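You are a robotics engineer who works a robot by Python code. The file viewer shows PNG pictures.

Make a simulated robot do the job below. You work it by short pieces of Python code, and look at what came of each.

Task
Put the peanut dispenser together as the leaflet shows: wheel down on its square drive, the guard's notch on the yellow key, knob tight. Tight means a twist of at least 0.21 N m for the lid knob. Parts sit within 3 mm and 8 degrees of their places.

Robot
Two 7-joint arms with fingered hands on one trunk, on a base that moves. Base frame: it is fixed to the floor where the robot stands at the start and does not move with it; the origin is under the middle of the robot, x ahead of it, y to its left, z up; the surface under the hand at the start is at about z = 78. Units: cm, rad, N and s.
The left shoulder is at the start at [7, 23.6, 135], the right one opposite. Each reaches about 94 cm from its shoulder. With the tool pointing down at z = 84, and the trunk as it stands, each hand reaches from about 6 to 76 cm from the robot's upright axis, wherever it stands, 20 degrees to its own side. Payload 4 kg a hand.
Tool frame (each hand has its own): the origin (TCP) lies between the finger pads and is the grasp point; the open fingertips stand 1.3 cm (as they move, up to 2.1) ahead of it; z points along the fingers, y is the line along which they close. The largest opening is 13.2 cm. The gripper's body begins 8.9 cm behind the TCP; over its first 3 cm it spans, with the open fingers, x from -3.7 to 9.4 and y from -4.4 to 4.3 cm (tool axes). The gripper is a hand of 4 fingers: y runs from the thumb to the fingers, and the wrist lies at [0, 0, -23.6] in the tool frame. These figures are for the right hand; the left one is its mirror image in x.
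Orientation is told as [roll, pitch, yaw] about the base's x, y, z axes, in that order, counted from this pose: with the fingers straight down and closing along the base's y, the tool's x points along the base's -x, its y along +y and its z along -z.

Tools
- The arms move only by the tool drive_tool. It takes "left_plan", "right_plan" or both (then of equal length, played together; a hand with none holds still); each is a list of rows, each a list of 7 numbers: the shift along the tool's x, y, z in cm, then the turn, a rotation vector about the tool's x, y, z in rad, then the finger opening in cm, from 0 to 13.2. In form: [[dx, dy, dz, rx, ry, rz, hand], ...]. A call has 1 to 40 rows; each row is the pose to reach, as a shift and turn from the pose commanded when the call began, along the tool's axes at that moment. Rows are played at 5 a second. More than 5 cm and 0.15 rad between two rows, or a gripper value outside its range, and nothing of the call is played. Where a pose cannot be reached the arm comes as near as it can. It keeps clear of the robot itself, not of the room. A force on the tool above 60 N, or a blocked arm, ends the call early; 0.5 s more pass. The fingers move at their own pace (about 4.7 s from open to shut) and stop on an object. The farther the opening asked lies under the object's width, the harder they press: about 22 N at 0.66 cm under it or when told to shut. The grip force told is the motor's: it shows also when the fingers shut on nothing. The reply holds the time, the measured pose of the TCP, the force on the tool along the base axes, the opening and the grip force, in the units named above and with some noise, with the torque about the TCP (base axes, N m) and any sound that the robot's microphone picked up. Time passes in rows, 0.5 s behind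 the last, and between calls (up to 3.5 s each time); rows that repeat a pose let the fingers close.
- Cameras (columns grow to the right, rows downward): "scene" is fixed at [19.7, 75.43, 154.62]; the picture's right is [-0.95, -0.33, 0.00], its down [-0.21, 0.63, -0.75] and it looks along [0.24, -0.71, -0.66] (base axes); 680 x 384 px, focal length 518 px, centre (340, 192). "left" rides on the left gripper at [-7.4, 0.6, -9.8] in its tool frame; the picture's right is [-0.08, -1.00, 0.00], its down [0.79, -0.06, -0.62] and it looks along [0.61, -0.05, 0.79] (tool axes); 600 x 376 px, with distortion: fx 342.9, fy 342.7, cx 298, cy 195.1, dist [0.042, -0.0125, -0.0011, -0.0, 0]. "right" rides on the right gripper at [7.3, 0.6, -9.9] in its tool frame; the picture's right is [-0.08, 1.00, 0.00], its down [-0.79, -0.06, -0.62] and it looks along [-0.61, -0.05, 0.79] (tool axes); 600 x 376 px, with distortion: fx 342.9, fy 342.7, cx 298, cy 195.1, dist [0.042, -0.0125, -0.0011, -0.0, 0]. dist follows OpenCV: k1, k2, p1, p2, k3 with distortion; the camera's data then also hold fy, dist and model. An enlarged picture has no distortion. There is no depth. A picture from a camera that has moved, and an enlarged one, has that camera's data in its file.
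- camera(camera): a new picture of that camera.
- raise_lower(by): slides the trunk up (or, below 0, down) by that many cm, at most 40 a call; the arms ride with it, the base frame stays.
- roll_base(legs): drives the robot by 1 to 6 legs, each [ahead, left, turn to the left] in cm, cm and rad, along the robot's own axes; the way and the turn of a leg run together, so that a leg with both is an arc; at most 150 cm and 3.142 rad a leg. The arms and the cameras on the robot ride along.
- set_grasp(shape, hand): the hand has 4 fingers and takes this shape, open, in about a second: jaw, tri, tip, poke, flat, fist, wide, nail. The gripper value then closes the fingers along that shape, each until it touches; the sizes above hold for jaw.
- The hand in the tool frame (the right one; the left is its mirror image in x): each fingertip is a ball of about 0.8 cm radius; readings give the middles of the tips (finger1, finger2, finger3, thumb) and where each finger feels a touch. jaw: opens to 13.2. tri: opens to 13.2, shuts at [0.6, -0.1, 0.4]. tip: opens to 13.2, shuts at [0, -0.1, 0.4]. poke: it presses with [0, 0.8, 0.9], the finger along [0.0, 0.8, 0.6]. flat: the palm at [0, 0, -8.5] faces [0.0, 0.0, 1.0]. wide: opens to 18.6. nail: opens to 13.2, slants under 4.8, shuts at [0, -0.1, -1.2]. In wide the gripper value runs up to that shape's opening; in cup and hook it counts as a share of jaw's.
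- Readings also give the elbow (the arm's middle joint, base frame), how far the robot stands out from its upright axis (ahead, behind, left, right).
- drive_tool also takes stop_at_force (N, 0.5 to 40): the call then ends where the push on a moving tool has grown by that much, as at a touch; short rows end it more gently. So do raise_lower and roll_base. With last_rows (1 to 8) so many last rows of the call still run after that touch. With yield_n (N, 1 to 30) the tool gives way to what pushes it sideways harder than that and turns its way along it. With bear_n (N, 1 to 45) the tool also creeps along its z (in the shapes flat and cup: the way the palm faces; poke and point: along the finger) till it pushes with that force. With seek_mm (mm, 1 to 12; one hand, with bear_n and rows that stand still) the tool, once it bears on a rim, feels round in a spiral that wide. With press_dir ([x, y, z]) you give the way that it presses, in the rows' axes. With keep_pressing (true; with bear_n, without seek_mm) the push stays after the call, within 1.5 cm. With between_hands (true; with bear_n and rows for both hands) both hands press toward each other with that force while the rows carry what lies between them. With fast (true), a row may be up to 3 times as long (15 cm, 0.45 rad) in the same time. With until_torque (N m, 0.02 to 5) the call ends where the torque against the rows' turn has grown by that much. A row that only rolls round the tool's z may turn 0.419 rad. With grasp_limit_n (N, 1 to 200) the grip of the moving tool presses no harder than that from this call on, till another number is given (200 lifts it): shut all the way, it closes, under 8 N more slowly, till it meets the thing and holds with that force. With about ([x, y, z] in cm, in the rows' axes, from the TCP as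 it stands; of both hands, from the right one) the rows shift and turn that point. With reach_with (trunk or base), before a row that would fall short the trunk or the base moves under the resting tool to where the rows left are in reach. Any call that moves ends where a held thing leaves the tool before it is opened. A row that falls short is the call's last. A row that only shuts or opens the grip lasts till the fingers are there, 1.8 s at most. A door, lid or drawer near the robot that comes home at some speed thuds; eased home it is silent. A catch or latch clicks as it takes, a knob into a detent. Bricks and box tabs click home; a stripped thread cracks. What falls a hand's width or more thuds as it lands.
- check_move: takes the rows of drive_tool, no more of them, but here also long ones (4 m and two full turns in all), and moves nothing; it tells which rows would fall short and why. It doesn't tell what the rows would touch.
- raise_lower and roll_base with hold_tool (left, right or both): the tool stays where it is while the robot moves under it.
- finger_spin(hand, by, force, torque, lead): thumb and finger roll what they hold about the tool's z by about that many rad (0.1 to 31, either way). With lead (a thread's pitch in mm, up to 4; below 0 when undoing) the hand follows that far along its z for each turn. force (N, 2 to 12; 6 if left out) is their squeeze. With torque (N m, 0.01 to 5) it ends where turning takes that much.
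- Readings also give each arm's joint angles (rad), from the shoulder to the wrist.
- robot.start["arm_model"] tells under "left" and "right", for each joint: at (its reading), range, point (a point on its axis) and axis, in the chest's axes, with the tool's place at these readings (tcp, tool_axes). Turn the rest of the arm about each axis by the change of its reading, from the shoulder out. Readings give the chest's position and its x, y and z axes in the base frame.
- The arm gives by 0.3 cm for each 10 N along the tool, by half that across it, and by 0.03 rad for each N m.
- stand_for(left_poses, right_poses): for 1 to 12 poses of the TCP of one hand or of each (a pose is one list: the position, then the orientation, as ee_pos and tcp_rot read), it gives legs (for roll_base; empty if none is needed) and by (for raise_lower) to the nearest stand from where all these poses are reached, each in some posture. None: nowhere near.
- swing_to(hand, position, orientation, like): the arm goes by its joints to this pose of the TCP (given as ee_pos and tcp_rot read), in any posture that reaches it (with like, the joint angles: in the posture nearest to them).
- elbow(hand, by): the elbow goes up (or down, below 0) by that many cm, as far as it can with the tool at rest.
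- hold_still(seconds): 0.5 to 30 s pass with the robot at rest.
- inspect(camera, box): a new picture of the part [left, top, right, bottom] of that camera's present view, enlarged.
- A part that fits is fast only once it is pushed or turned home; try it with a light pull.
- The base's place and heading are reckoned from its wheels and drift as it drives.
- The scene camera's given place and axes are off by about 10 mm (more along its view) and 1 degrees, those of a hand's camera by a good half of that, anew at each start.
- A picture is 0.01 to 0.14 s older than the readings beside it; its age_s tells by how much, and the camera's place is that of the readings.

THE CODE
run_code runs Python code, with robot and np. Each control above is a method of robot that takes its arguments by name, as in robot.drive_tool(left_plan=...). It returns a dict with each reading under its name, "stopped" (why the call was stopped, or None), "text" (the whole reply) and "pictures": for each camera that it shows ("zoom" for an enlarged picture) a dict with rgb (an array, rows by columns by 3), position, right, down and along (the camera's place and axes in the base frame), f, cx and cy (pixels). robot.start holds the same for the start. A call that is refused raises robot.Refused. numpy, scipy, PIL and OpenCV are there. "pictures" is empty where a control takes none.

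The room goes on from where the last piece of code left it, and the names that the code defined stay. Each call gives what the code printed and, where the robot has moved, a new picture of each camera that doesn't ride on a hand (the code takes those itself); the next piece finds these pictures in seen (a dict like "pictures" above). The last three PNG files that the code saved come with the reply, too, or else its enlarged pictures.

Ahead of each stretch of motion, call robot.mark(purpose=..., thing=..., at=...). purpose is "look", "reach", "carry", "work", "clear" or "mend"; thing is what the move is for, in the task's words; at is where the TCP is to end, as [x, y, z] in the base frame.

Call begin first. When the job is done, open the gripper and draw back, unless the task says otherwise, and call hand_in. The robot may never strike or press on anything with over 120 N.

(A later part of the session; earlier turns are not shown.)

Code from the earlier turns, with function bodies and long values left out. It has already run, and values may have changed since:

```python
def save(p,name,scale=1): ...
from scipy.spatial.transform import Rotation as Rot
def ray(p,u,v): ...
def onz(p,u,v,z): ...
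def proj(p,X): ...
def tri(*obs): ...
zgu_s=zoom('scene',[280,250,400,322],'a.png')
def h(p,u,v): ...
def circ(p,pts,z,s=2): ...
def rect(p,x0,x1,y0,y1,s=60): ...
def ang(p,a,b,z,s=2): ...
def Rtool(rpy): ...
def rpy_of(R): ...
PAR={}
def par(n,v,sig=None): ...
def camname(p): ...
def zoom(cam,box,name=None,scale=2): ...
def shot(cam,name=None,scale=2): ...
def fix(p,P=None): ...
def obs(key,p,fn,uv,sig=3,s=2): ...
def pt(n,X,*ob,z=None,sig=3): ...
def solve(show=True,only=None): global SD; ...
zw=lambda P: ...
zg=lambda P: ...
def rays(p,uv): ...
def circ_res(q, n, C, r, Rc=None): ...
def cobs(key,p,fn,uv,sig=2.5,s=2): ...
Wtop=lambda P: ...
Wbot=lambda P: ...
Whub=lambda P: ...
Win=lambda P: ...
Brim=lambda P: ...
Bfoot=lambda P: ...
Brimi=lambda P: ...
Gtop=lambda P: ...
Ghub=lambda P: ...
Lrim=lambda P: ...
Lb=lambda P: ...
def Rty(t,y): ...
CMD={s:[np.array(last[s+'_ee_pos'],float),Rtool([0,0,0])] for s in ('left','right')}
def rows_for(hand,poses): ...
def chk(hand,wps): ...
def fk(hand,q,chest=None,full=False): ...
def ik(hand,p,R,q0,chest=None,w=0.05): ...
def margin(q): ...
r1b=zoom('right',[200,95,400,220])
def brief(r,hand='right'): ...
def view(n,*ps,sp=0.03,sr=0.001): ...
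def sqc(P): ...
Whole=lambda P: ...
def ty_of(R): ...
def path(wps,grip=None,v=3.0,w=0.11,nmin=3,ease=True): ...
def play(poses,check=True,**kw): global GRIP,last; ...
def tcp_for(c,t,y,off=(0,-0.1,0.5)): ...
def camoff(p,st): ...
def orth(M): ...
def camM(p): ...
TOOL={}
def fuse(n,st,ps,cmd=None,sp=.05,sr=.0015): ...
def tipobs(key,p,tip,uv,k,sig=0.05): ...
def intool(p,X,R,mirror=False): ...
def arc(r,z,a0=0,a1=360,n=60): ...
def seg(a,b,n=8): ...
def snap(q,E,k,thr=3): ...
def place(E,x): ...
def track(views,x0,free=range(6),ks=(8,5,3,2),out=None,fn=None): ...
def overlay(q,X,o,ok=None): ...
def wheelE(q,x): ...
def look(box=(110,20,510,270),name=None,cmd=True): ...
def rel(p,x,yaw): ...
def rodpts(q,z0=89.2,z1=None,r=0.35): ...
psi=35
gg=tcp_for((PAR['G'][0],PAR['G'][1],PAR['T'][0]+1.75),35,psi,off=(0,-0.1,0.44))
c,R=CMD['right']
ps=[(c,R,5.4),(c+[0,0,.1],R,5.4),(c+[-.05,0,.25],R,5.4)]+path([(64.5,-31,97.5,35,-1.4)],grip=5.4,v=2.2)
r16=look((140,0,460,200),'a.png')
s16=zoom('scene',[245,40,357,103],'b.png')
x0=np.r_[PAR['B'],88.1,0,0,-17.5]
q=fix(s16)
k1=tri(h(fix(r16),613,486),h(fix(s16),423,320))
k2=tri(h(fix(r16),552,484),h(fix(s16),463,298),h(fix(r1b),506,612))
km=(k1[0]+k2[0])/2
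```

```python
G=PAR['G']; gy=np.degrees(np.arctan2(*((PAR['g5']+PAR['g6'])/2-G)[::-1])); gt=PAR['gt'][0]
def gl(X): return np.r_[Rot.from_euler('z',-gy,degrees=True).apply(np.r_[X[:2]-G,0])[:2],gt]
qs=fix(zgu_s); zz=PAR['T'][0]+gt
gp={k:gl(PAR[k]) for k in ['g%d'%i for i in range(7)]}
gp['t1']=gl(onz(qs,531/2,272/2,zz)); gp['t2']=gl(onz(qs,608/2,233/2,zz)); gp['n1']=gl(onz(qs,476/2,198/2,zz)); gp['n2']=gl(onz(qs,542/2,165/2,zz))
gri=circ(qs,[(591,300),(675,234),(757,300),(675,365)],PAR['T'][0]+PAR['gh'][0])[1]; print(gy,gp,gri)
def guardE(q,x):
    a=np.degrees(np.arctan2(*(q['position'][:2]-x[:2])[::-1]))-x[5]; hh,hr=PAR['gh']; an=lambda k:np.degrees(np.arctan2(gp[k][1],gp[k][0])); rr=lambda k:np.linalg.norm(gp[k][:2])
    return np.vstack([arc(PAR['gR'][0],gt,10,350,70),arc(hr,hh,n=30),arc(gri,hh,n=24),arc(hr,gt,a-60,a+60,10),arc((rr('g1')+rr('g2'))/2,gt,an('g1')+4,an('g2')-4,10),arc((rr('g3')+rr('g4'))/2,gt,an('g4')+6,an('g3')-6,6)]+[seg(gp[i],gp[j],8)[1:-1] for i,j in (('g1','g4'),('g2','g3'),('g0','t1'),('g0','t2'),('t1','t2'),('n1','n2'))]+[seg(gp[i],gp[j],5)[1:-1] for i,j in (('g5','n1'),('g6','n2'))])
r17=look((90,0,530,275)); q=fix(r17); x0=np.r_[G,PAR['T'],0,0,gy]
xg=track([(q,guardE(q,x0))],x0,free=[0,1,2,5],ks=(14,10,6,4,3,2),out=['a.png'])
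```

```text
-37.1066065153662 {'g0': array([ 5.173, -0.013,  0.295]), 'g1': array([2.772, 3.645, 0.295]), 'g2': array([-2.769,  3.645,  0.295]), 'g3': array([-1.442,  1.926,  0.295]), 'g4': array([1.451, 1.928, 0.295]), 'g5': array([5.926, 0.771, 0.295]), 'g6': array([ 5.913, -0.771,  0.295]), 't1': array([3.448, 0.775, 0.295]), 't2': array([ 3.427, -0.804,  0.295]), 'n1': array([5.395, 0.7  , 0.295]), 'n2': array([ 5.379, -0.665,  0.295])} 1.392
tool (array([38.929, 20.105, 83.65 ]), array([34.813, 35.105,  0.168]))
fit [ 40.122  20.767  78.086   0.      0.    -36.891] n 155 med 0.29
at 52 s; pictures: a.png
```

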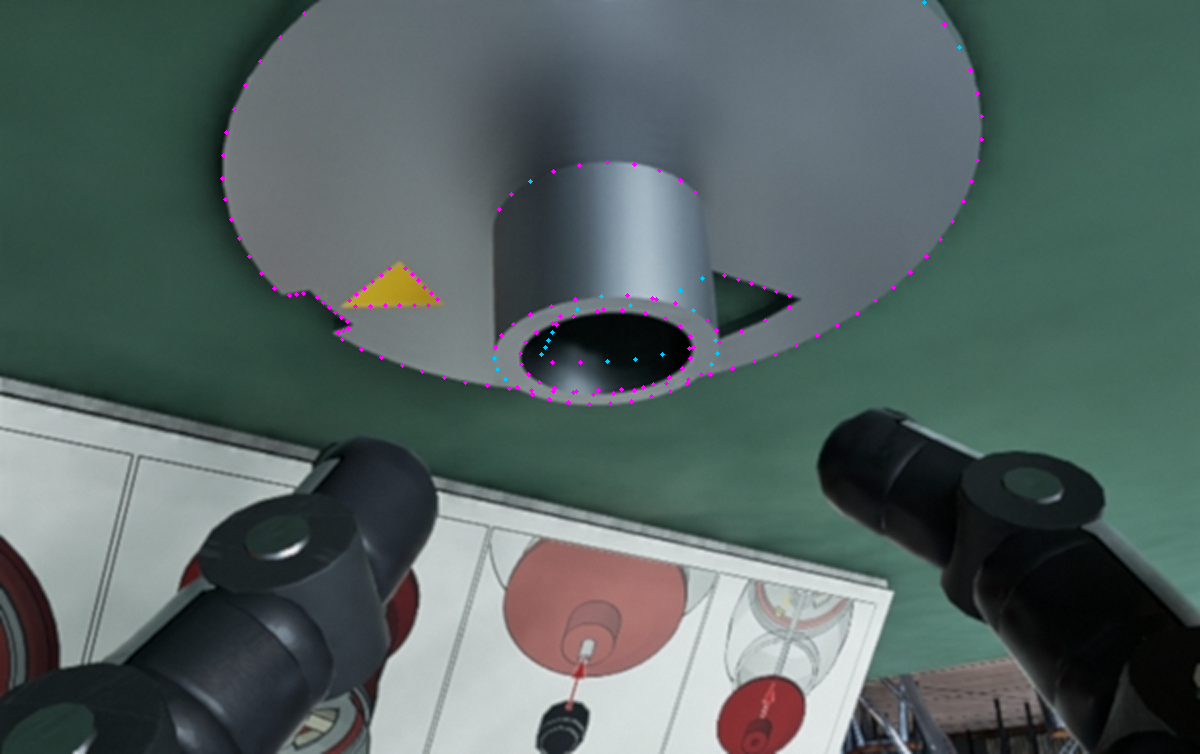

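```python
def rebase(p): CMD['right'][0]=TOOL[p['view']][0].copy()
rebase(r17)
gg=tcp_for((xg[0],xg[1],xg[2]+1.85),35,psi,off=(0,-0.1,0.44))
robot.mark(purpose='reach',thing='guard',at=list(gg[:3]))
ps=path([gg],grip=5.4,v=1.0); ps+=[(ps[-1][0],ps[-1][1],2.5)]*7
play(ps,grasp_limit_n=5)
r18=look((60,0,560,313)); q=fix(r18)
xg18=track([(q,guardE(q,xg))],xg,ks=(14,10,6,4,3,2),out=['a.png']); rel(r18,xg18,psi)
```

```text
t 55.3 stop None pos [39.75, 20.77, 80.43] rot [  0.17 -34.84  35.12] F [0.5, -1.0, -0.2] Tq [0.04, 0.01, 0.02] open 3.03 grip 5.4
  tips [[2.33, 8.38, 0.13], [0.01, 2.28, 0.4], [-2.23, 9.0, -0.21], [-0.05, -2.47, 0.42]] q [1.066, -0.187, -2.079, 1.58, -0.728, -1.028, 0.86]
  extra {'left_mean force': [-0.33, 0.07, -0.1], 'right_mean force': [-0.11, -0.04, 0.36], 'right_touch': [None, [0.07, 1.69, 0.49], None, [0.01, -1.85, 0.28]], "right joints allow a turn about the tool's z of": [4.538, -0.698]}
  cmd [39.858 20.704 80.296] pics []
tool (array([39.846, 20.661, 80.361]), array([34.83 , 35.077,  0.197]))
fit [ 40.051  20.796  77.958   0.101   0.003 -37.387] n 156 med 0.27
part - pinch (fwd,left,up) [-0.006  0.091 -2.041] yaw rel -72.46404371802883
at 55 s; pictures: scene, a.png
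```

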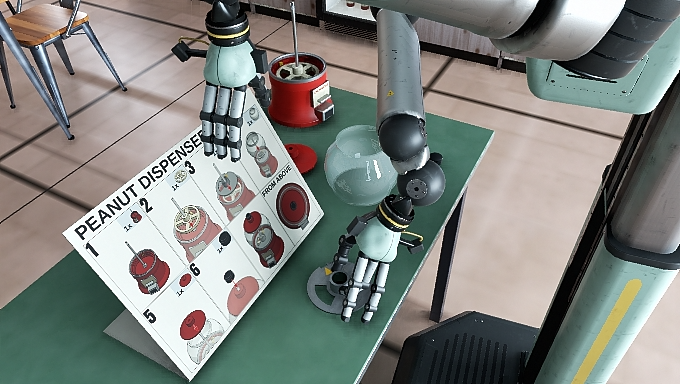

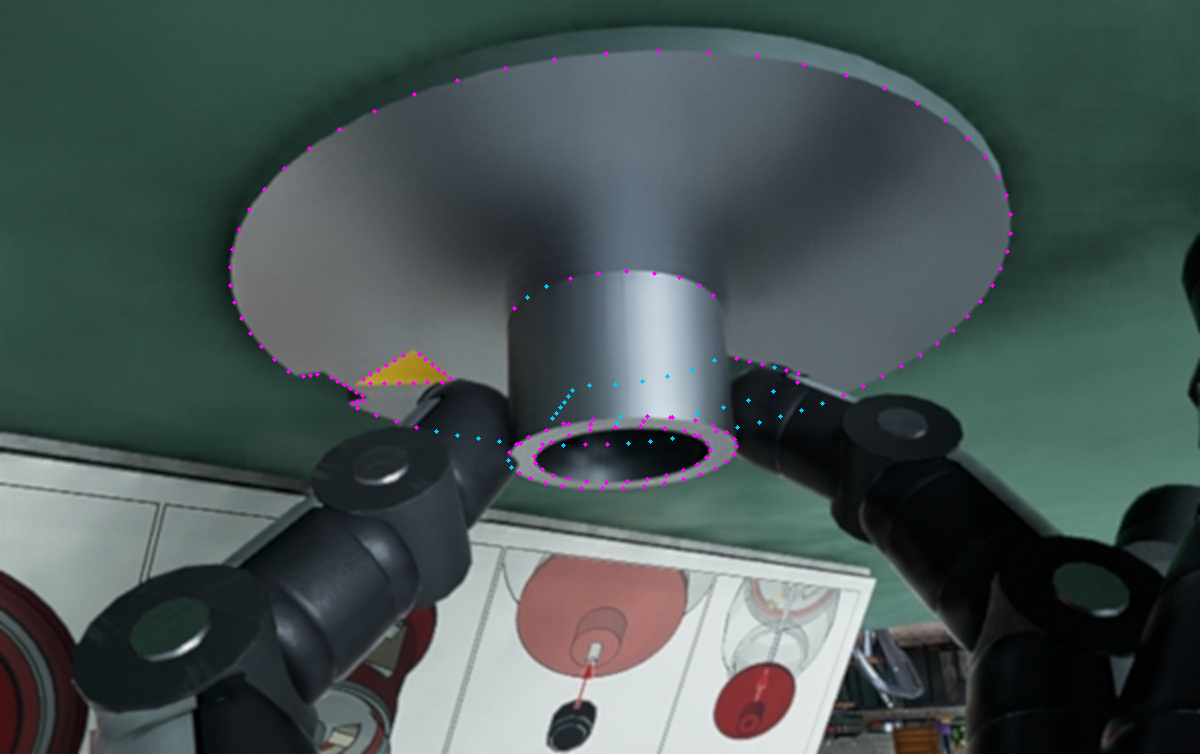

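```python
robot.mark(purpose='carry',thing='guard',at=[69.6,-31.3,91.9])
c=CMD['right'][0]
play(path([(c[0],c[1],c[2]+3,35,psi)],v=1.0))
r19=look((60,0,560,313)); q=fix(r19); x0=xg18+[0,0,3,0,0,0]
xg19=track([(q,guardE(q,x0))],x0,ks=(14,10,6,4,3,2),out=['a.png']); rel(r19,xg19,psi)
def off_of(p,x): X,R=TOOL[p['view']]; return R.T@(x[:3]-X)
offG=off_of(r19,xg19); slip=np.linalg.norm(offG-off_of(r18,xg18)); print('slip',slip)
assert slip<0.12 and np.abs(xg19[3:5]).max()<3
yp=-17.8-(xg19[5]-ty_of(TOOL[r19['view']][1])[1])
hv=tcp_for((69.78,-31.15,108.4),35,yp,off=offG); print(hv)
play(path([(41.5,17,93,35,psi+1),(46,2,99,35,psi+5),(53,-15,106,35,psi+10),(61,-26,111.5,35,psi+16),(66.5,-30,111.6,35,yp-.7),hv],v=2.6))
```

```text
t 56.8 stop None pos [39.89, 20.49, 83.31] rot [  0.17 -34.84  35.12] F [0.0, -0.3, -0.6] Tq [-0.01, -0.01, 0.02] open 3.02 grip 5.3
  tips [[2.29, 8.33, 0.18], [0.01, 2.28, 0.4], [-2.23, 9.0, -0.21], [-0.05, -2.47, 0.42]] q [1.059, -0.155, -1.977, 1.648, -0.866, -1.068, 0.899]
  extra {'right_touch': [None, [-0.04, 1.65, 0.55], None, [-0.01, -1.82, 0.37]], "right joints allow a turn about the tool's z of": [4.712, -4.363]}
  cmd [39.858 20.704 83.296] pics []
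tool (array([39.842, 20.511, 83.337]), array([34.852, 35.108,  0.183]))
fit [ 40.093  20.671  80.912   0.341  -1.184 -37.494] n 153 med 0.3
part - pinch (fwd,left,up) [ 0.046  0.086 -2.064] yaw rel -72.60136911441268
slip 0.05580958278971676
(np.float64(69.5890388786874), np.float64(-31.38691190976376), np.float64(110.82432004076087), 35, np.float64(54.80136911441268))
t 63.4 stop None pos [69.81, -31.57, 110.85] rot [  0.   -34.72  54.6 ] F [-0.2, -0.1, -1.1] Tq [-0.03, 0.02, 0.01] open 3.02 grip 5.2
  tips [[2.29, 8.33, 0.18], [0.01, 2.28, 0.4], [-2.23, 9.0, -0.21], [-0.05, -2.47, 0.42]] q [1.698, 1.082, -1.676, 1.522, -1.028, 0.332, -0.405]
  extra {'right_touch': [None, [0.0, 1.67, 0.52], None, [0.02, -1.69, 0.4]], "right joints allow a turn about the tool's z of": [3.491, -2.793]}
  cmd [ 69.589 -31.387 110.824] pics []
at 63 s; pictures: scene, a.png
```

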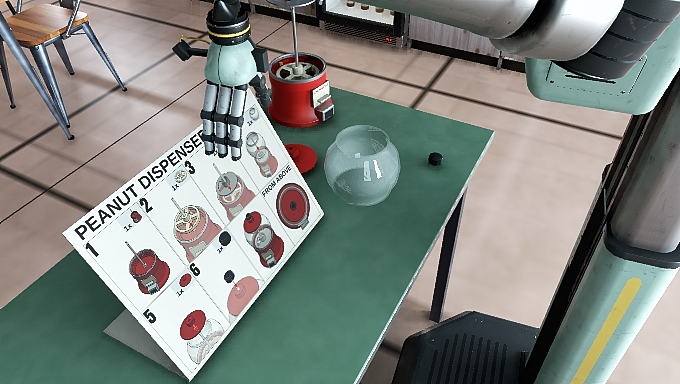

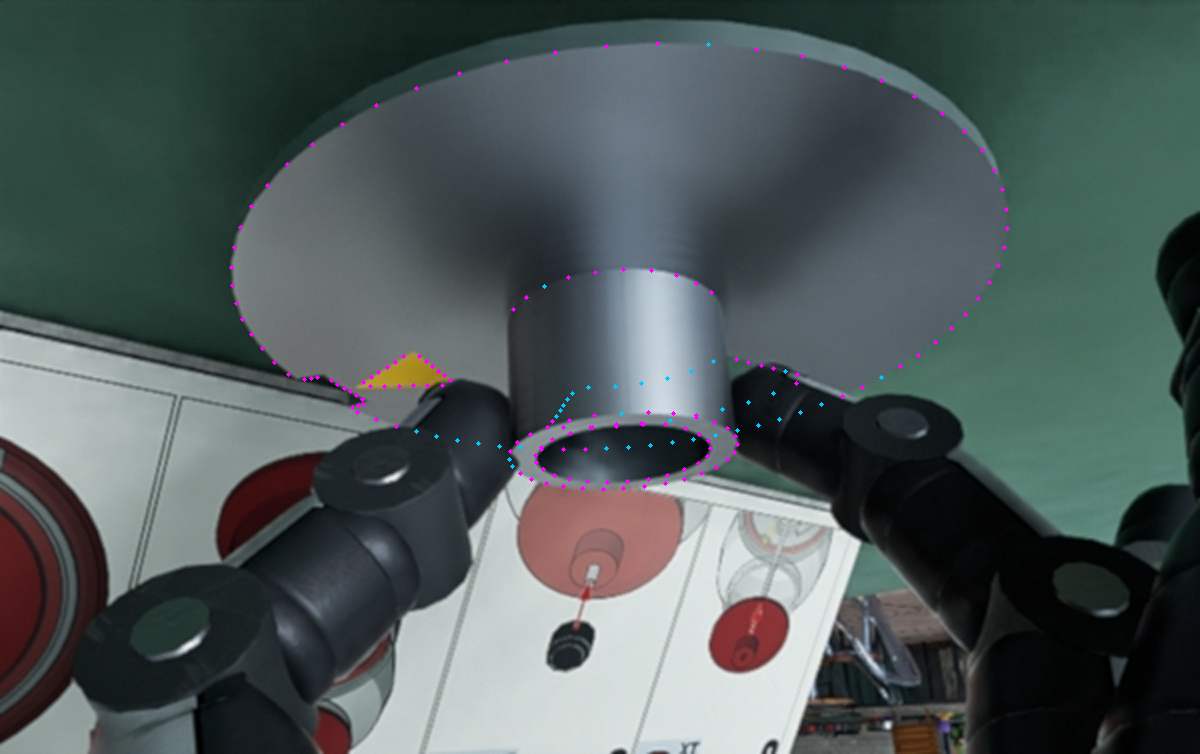

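```python
r20=look((60,0,560,313),cmd=False); q=fix(r20); X,R=TOOL[r20['view']]; x0=np.r_[X+R@offG,0.5,-1,-17.8]
xg20=track([(q,guardE(q,x0))],x0,ks=(14,10,6,4,3,2)); rel(r20,xg20,yp)
assert np.linalg.norm(xg20[:2]-PAR['B'])<0.6 and np.abs(xg20[3:5]).max()<4
offG=off_of(r20,xg20); rebase(r20)
play(path([tcp_for((69.78,-31.15,105),35,yp,off=offG),tcp_for((69.78,-31.15,91.7),35,yp,off=offG)],v=0.5),stop_at_force=3.5)
r21=look((60,0,560,313),cmd=False); q=fix(r21); X,R=TOOL[r21['view']]; x0=np.r_[X+R@offG,xg20[3:]]
xg21=track([(q,guardE(q,x0))],x0,ks=(6,4,3,2)); rel(r21,xg21,yp)
rimE=arc(PAR['rim'][1],0,n=90); xr0=np.r_[PAR['B'],PAR['rim'][0],0,0,0]
xr=track([(q,rimE)],xr0,free=[0,1,2],ks=(10,6,4,3,2))
overlay(q,np.vstack([place(guardE(q,xg21),xg21)[:,:3],place(rimE,xr)[:,:3],rodpts(q)]),'a.png')
s21=zoom('scene',[245,30,357,93]); q=fix(s21); xs=track([(q,guardE(q,xg21))],xg21,ks=(6,4,3,2),out=['b.png'])
```

```text
tool (array([ 69.744, -31.56 , 110.881]), array([34.741, 54.592,  0.024]))
fit [ 69.913 -31.335 108.437   2.951  -2.895 -18.654] n 127 med 0.49
part - pinch (fwd,left,up) [ 0.031  0.093 -2.082] yaw rel -73.24650676273365
t 71.8 stop None pos [69.75, -31.08, 94.23] rot [ -0.06 -34.66  55.  ] F [-0.2, 0.0, -1.0] Tq [-0.03, 0.01, -0.01] open 3.03 grip 4.9
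  tips [[2.29, 8.33, 0.18], [0.01, 2.28, 0.4], [-2.4, 8.72, -0.07], [-0.05, -2.47, 0.42]] q [1.379, 1.005, -1.74, 1.393, -0.703, 0.276, -0.511]
  extra {'right_touch': [None, [-0.02, 1.72, 0.46], None, [-0.02, -1.77, 0.41]], "right joints allow a turn about the tool's z of": [3.84, -2.793]}
  cmd [ 69.605 -31.384  94.142] pics []
tool (array([ 69.754, -31.111,  94.245]), array([34.73 , 55.017, -0.019]))
fit [ 69.909 -30.933  91.787   2.701  -1.718 -16.707] n 127 med 0.54
part - pinch (fwd,left,up) [-0.016  0.075 -2.096] yaw rel -71.72467615871102
fit [ 69.894 -31.225  91.034   0.      0.      0.   ] n 42 med 0.15
fit [ 69.748 -30.714  91.99    0.822  -0.376 -17.245] n 164 med 0.22
at 72 s; pictures: scene, a.png, b.png
```

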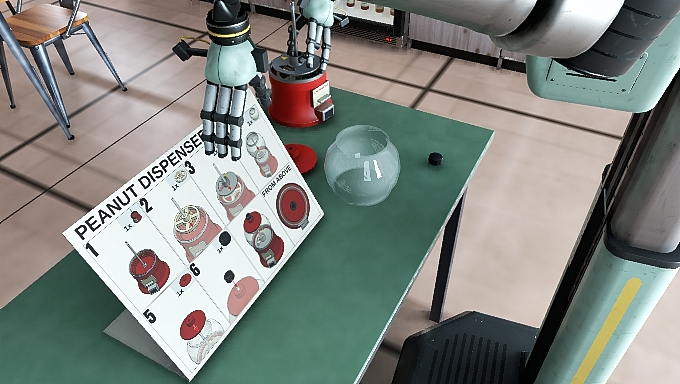

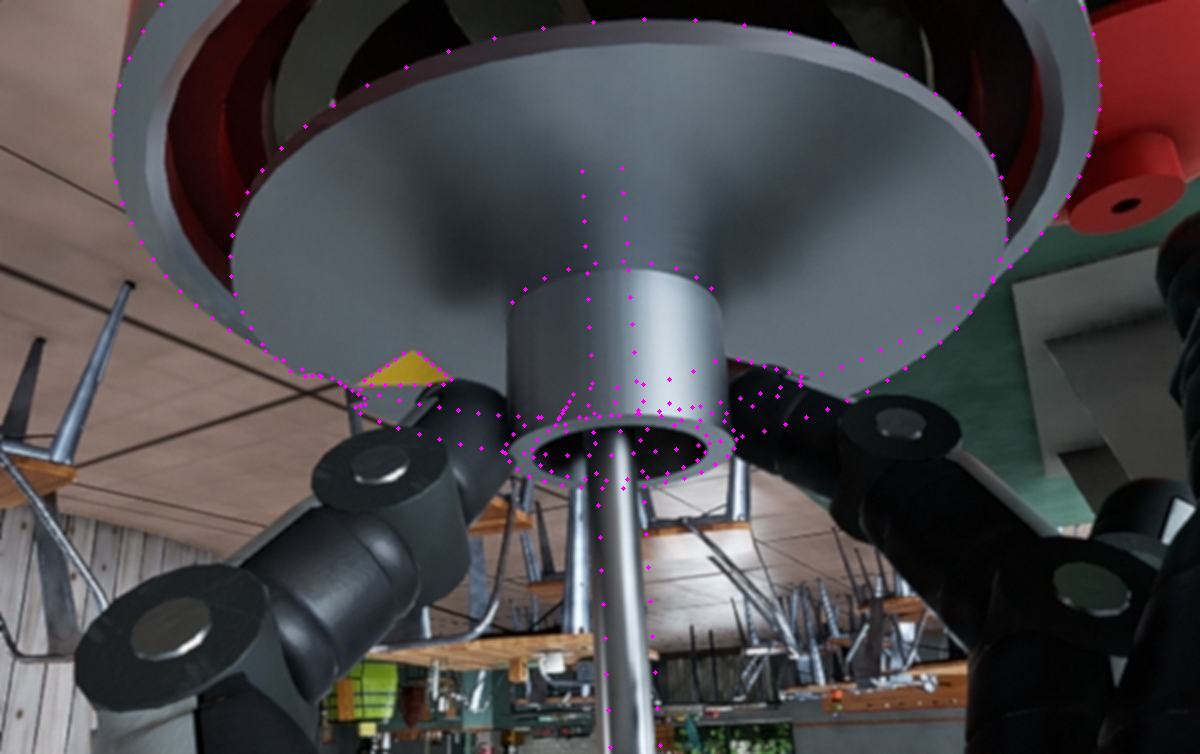

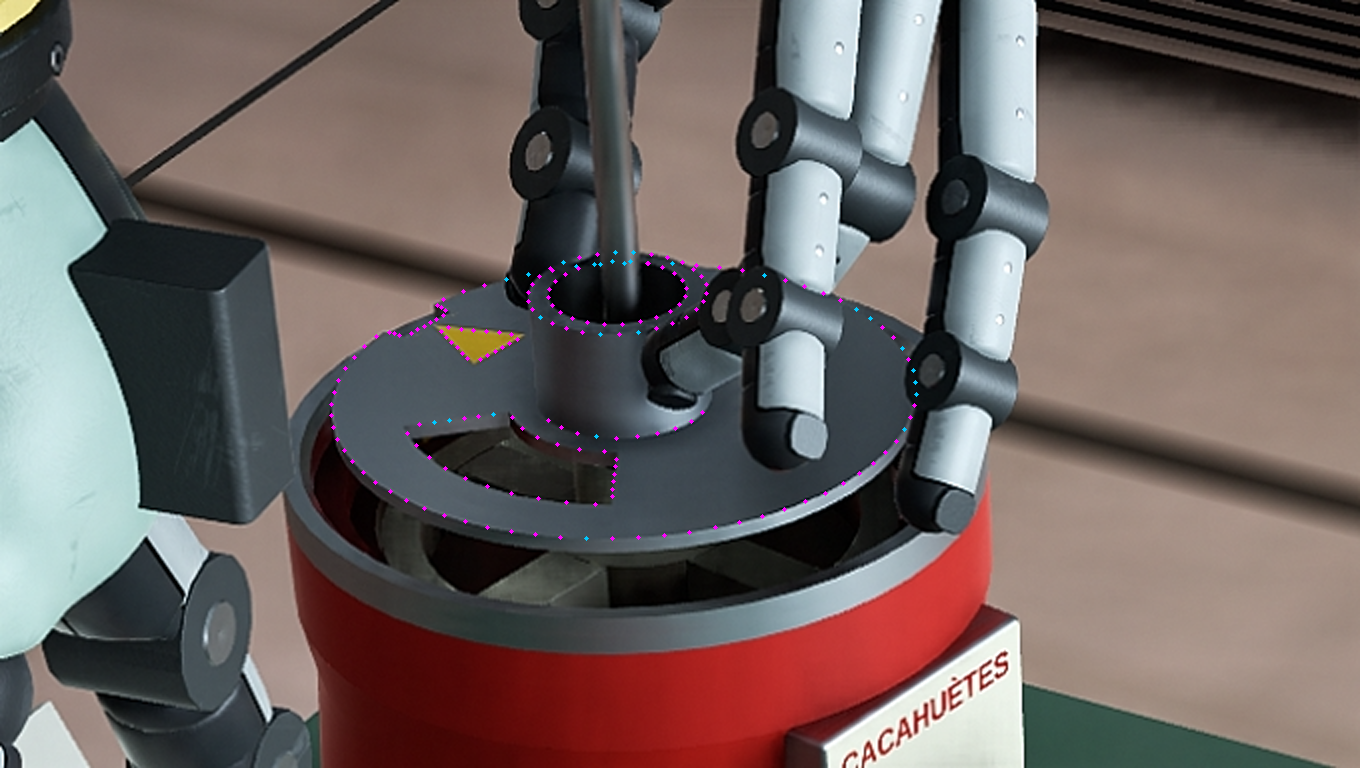

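```python
def guardE2(q,x):
    a=np.degrees(np.arctan2(*(q['position'][:2]-x[:2])[::-1]))-x[5]
    E=np.vstack([guardE(q,x),arc(PAR['gR'][0],0,a-45,a+45,24)])
    # drop points hidden by the collar
    W=place(E,x)[:,:3]; keep=np.ones(len(E),bool)
    for t in np.linspace(0.02,0.5,40):
        P=W+(q['position']-W)/np.linalg.norm(q['position']-W,axis=1)[:,None]*t*16
        keep&=~((np.linalg.norm(P[:,:2]-x[:2],axis=1)<1.85)&(P[:,2]<x[2]+2.55)&(E[:,2]<1))
    return E[keep]
def meas_guard(x0,out=True):
    p=look((60,0,560,313),cmd=False); q=fix(p); X,R=TOOL[p['view']]; x0=np.r_[X+R@offG,x0[3:]]
    xg=track([(q,guardE2(q,x0))],x0,ks=(5,4,3,2)); rel(p,xg,yp)
    xr=track([(q,rimE)],xr0,free=[0,1,2],ks=(10,6,4,3,2))
    overlay(q,np.vstack([place(guardE2(q,xg),xg)[:,:3],place(rimE,xr)[:,:3]]),'a.png')
    s=zoom('scene',[245,30,357,93],'c.png'); q=fix(s); x1=xg-np.r_[xr[:3]-xr0[:3],0,0,0]
    xs=track([(q,guardE2(q,x1))],x1,free=[0,1,3,4,5],ks=(4,3,2),out=['b.png'])
    print('offset hand cam',xg[:3]-xr[:3],'scene',xs[:3]-xr0[:3]); return p,xg,xr,xs
offG=off_of(r19,xg19)
r21,xg21,xr,xs=meas_guard(np.r_[0,0,0,0.8,-0.6,-17.4])
```

```text
tool (array([ 69.754, -31.111,  94.245]), array([34.73 , 55.017, -0.019]))
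fit [ 69.932 -30.911  91.827   0.923  -0.414 -17.017] n 165 med 0.27
part - pinch (fwd,left,up) [ 0.016  0.069 -2.056] yaw rel -72.0338319008455
fit [ 69.892 -31.227  91.036   0.      0.      0.   ] n 42 med 0.14
fit [ 69.841 -30.905  91.878   0.667  -0.43  -17.174] n 188 med 0.24
offset hand cam [0.04  0.316 0.791] scene [0.05  0.255 0.791]
at 72 s; pictures: a.png, c.png, b.png
```

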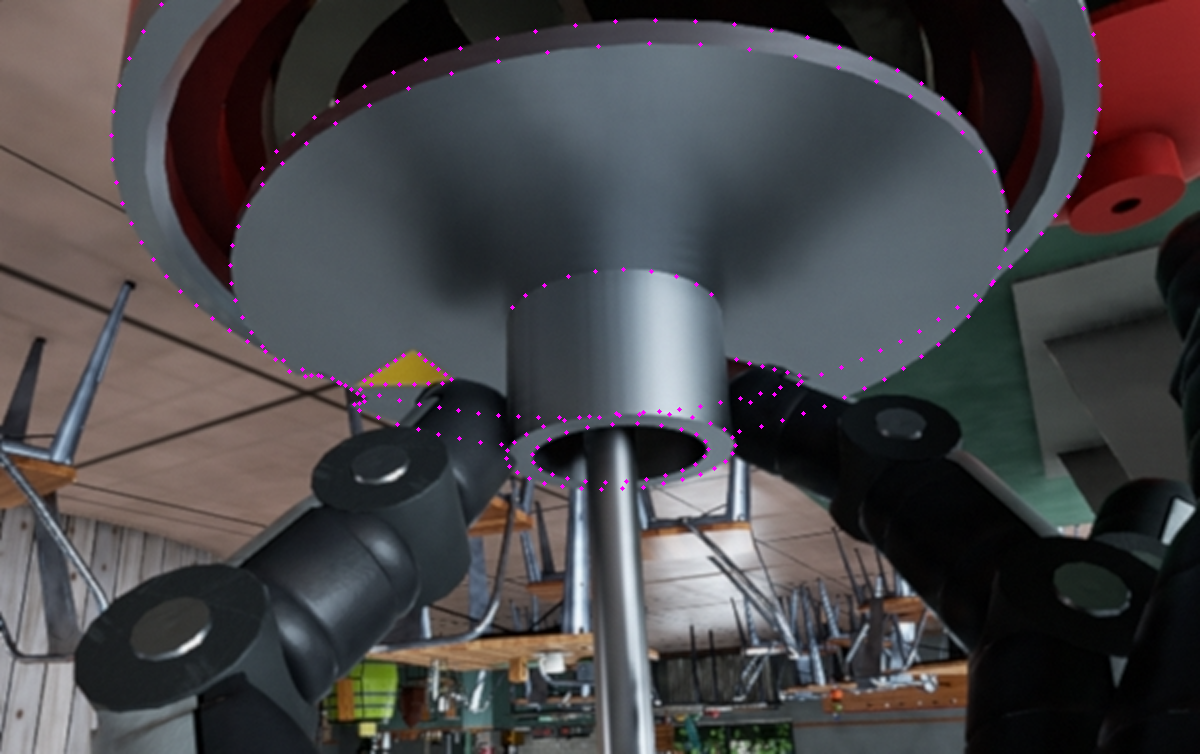

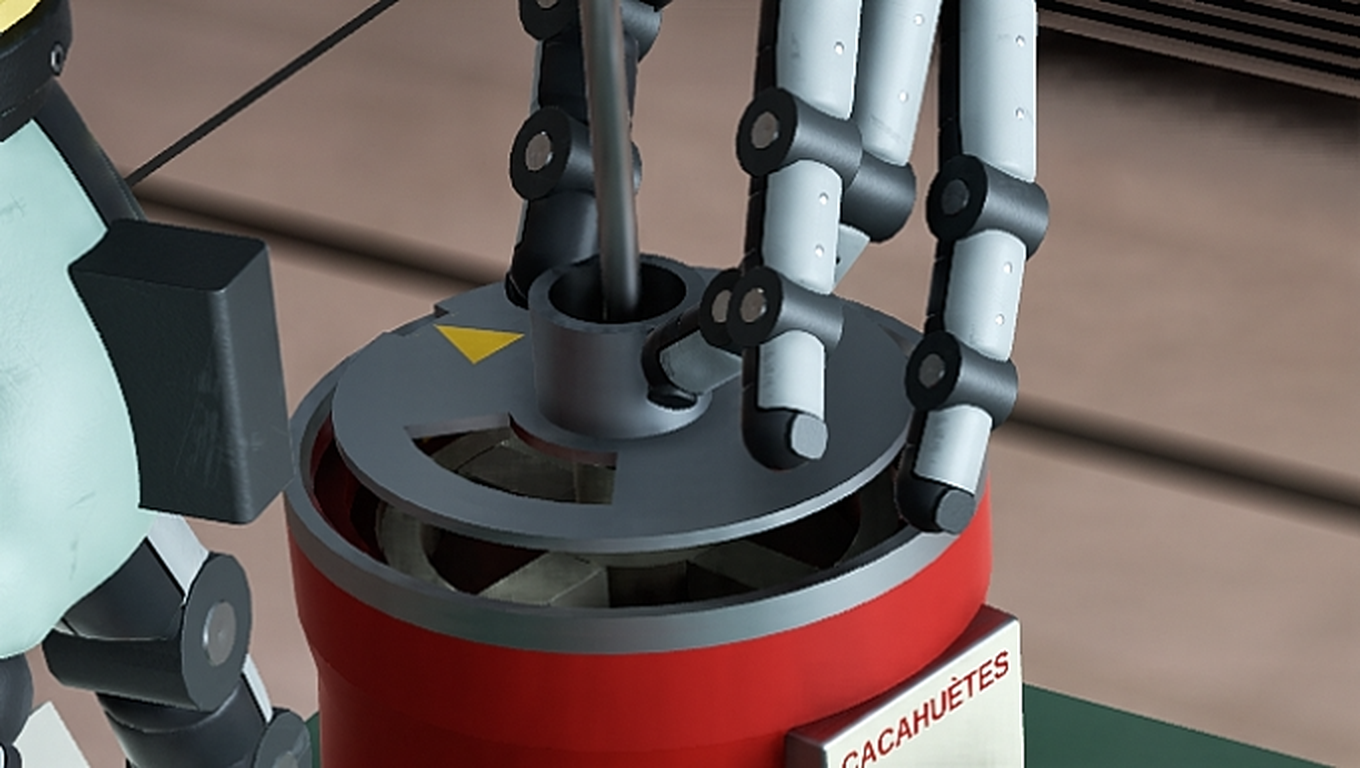

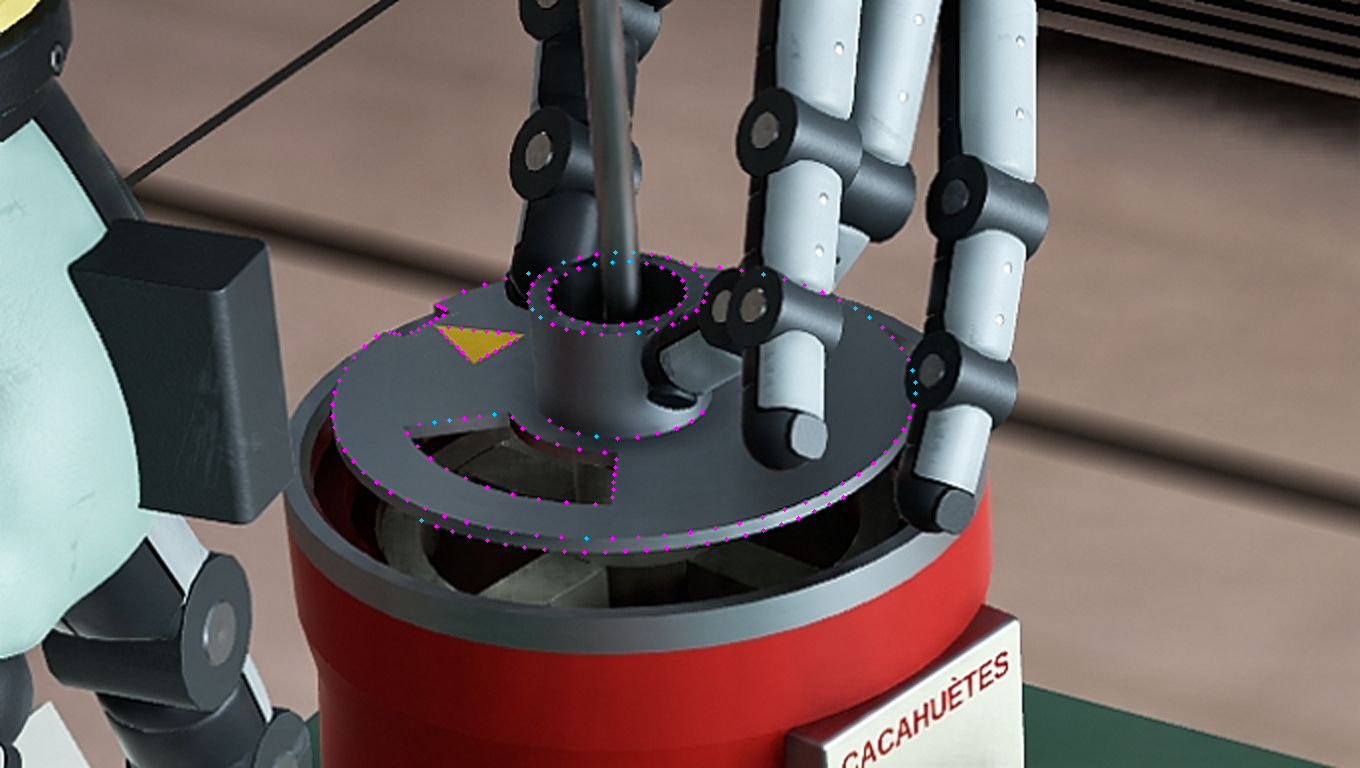

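```python
c=CMD['right'][0]; yp-=0.6
play(path([(c[0]-.05,c[1]-.25,c[2]-.6,35,yp)],v=0.25,ease=False),stop_at_force=3.5)
r22,xg22,xr,xs=meas_guard(xg21)
```

```text
t 72.7 stop None pos [69.55, -31.35, 93.77] rot [  0.17 -34.72  54.37] F [0.4, -0.3, -1.1] Tq [-0.02, -0.01, 0.01] open 3.03 grip 5.1
  tips [[2.29, 8.33, 0.18], [0.01, 2.28, 0.4], [-2.4, 8.72, -0.07], [-0.05, -2.47, 0.42]] q [1.367, 1.007, -1.74, 1.389, -0.693, 0.272, -0.51]
  extra {'right_touch': [None, [-0.02, 1.72, 0.51], None, [0.03, -1.8, 0.4]], "right joints allow a turn about the tool's z of": [3.84, -2.793]}
  cmd [ 69.555 -31.634  93.542] pics []
tool (array([ 69.57 , -31.412,  93.747]), array([34.715, 54.415,  0.214]))
fit [ 69.753 -31.195  91.327   1.325  -0.377 -17.465] n 165 med 0.3
part - pinch (fwd,left,up) [ 0.032  0.077 -2.058] yaw rel -71.87968117554611
fit [ 69.76  -31.304  91.1     0.      0.      0.   ] n 57 med 0.3
fit [ 69.83  -31.197  91.314   0.796  -0.427 -17.604] n 192 med 0.24
offset hand cam [-0.007  0.109  0.227] scene [ 0.039 -0.037  0.227]
at 73 s; pictures: scene, a.png, c.png, b.png
```

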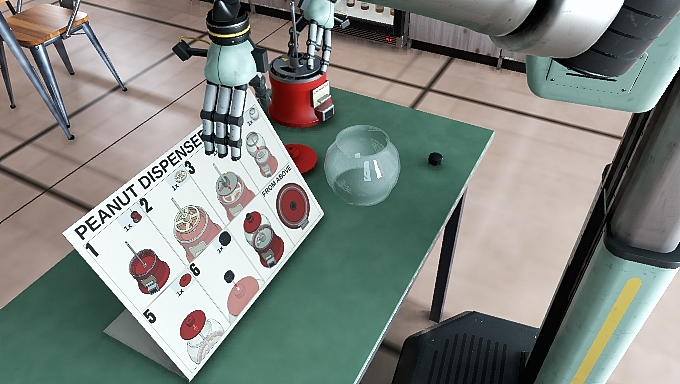

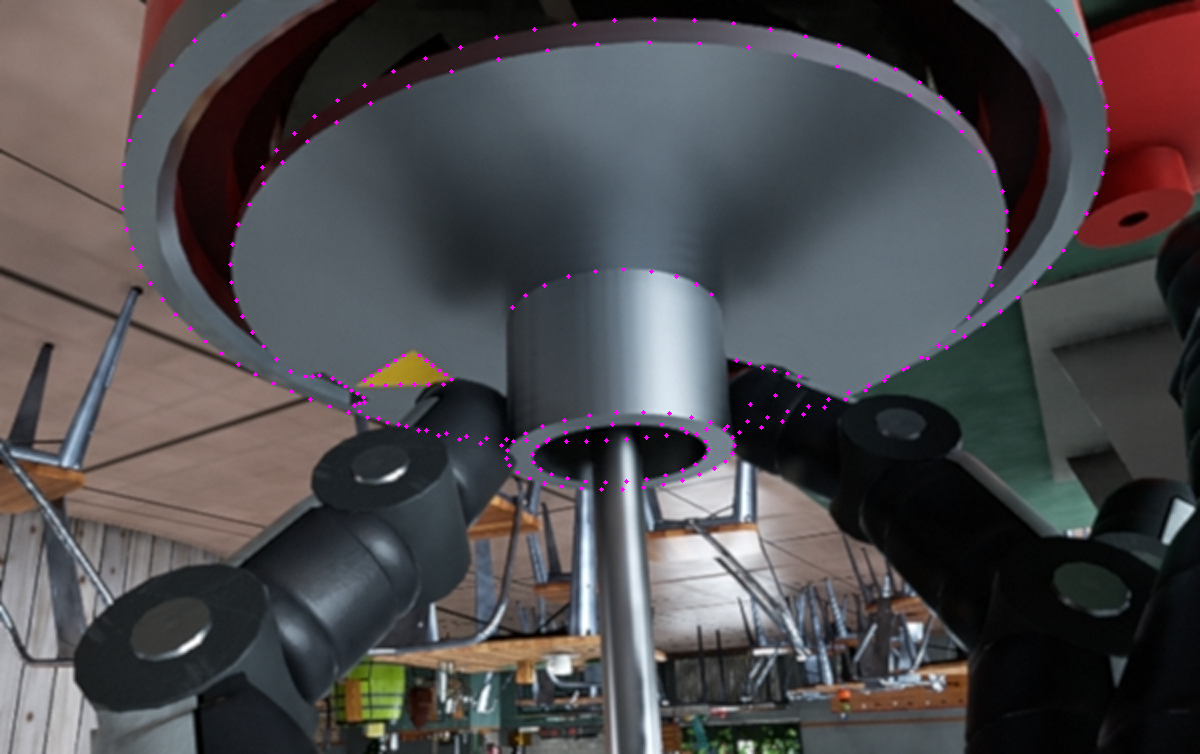

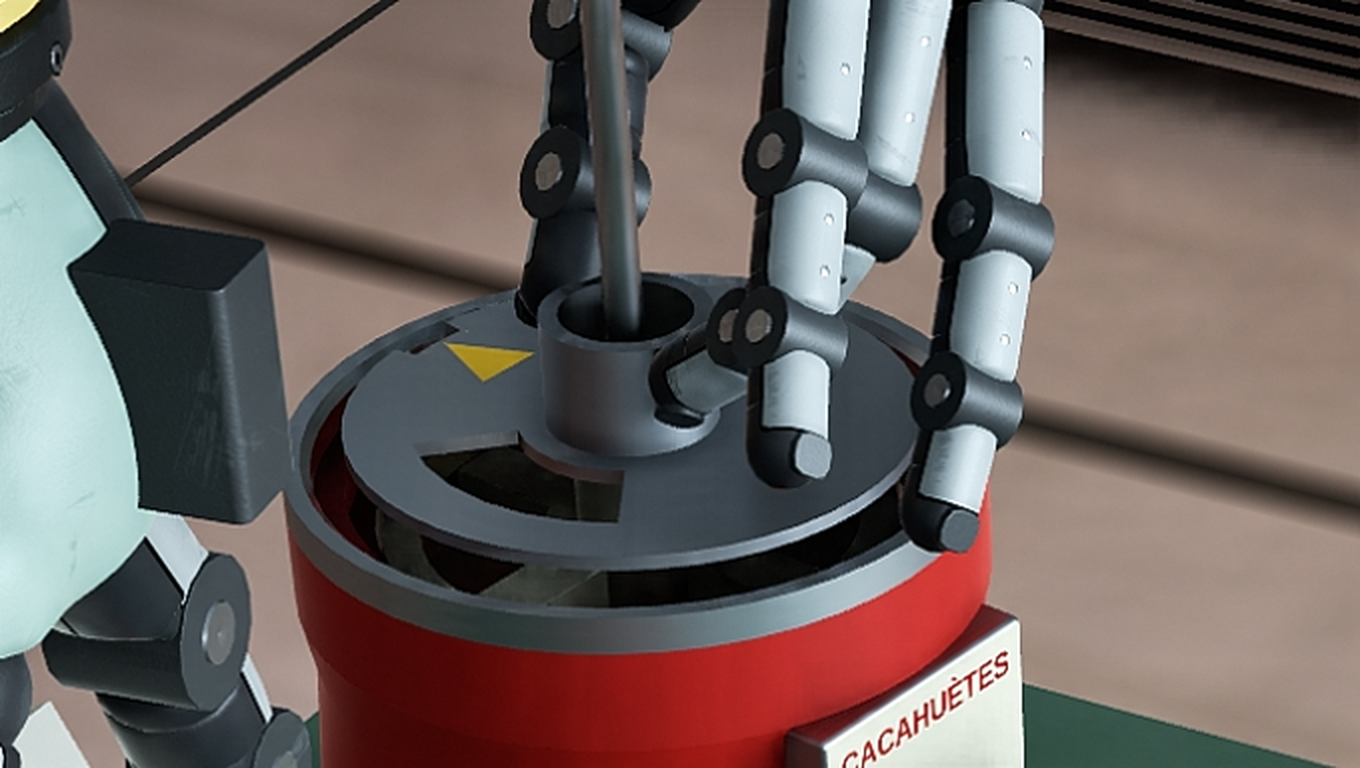

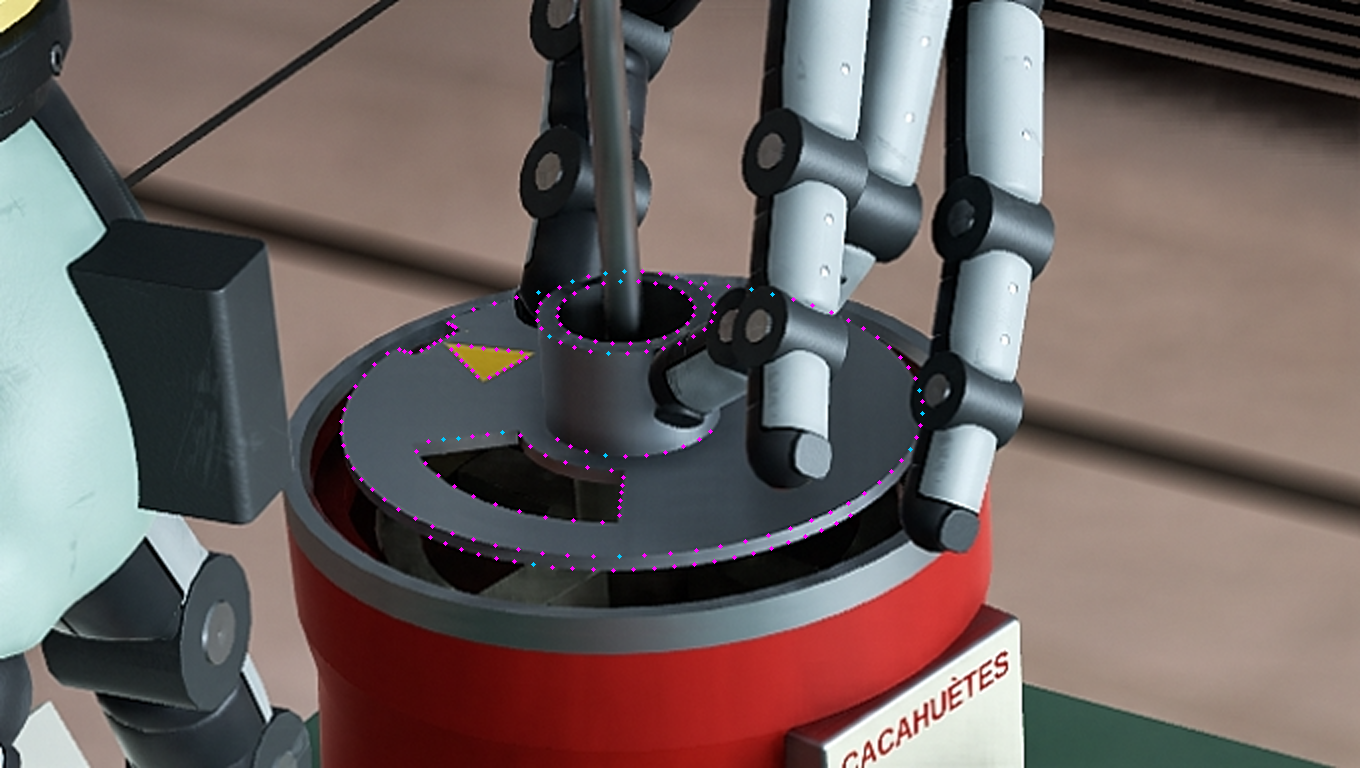

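```python
c=CMD['right'][0]; yp-=0.15
play(path([(c[0]-.02,c[1],c[2]-1.95,35,yp)],v=0.25),stop_at_force=3)
r23,xg23,xr,xs=meas_guard(np.r_[0,0,0,0,0,-17.7])
```

```text
t 75.1 stop stopped in row 9 (right hand): the force on the tool changed by as much as was asked; the commanded pose now lies on the row's line, as far along as the tool got pos [69.82, -31.35, 92.2] rot [  0.29 -34.72  54.37] F [0.3, -0.1, -0.5] Tq [0.02, 0.02, -0.02] open 3.16 grip 4.9
  tips [[2.29, 8.33, 0.18], [0.01, 2.28, 0.4], [-2.4, 8.72, -0.07], [-0.05, -2.47, 0.42]] q [1.335, 0.99, -1.742, 1.356, -0.667, 0.278, -0.524]
  extra {'right_touch': [None, [-0.02, 1.78, 0.59], None, [0.03, -1.8, 0.31]], "right joints allow a turn about the tool's z of": [3.84, -2.793], 'stopped in row 9 (right hand)': "the force on the tool changed by as much as was asked; the commanded pose now lies on the row's line, as far along as the tool got"}
  cmd [ 69.82 -31.35  92.2 ] pics []
tool (array([ 69.744, -31.376,  92.115]), array([34.747, 54.416,  0.319]))
fit [ 69.998 -31.186  89.747  -0.586  -0.776 -22.375] n 101 med 0.63
part - pinch (fwd,left,up) [ 0.051  0.002 -2.005] yaw rel -76.79055770184719
fit [ 69.852 -31.212  91.019   0.      0.      0.   ] n 72 med 0.47
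fit [ 69.978 -31.392  89.815  -0.115  -0.601 -20.646] n 113 med 0.63
offset hand cam [ 0.145  0.025 -1.272] scene [ 0.187 -0.231 -1.272]
at 75 s; pictures: scene, a.png, c.png, b.png
```

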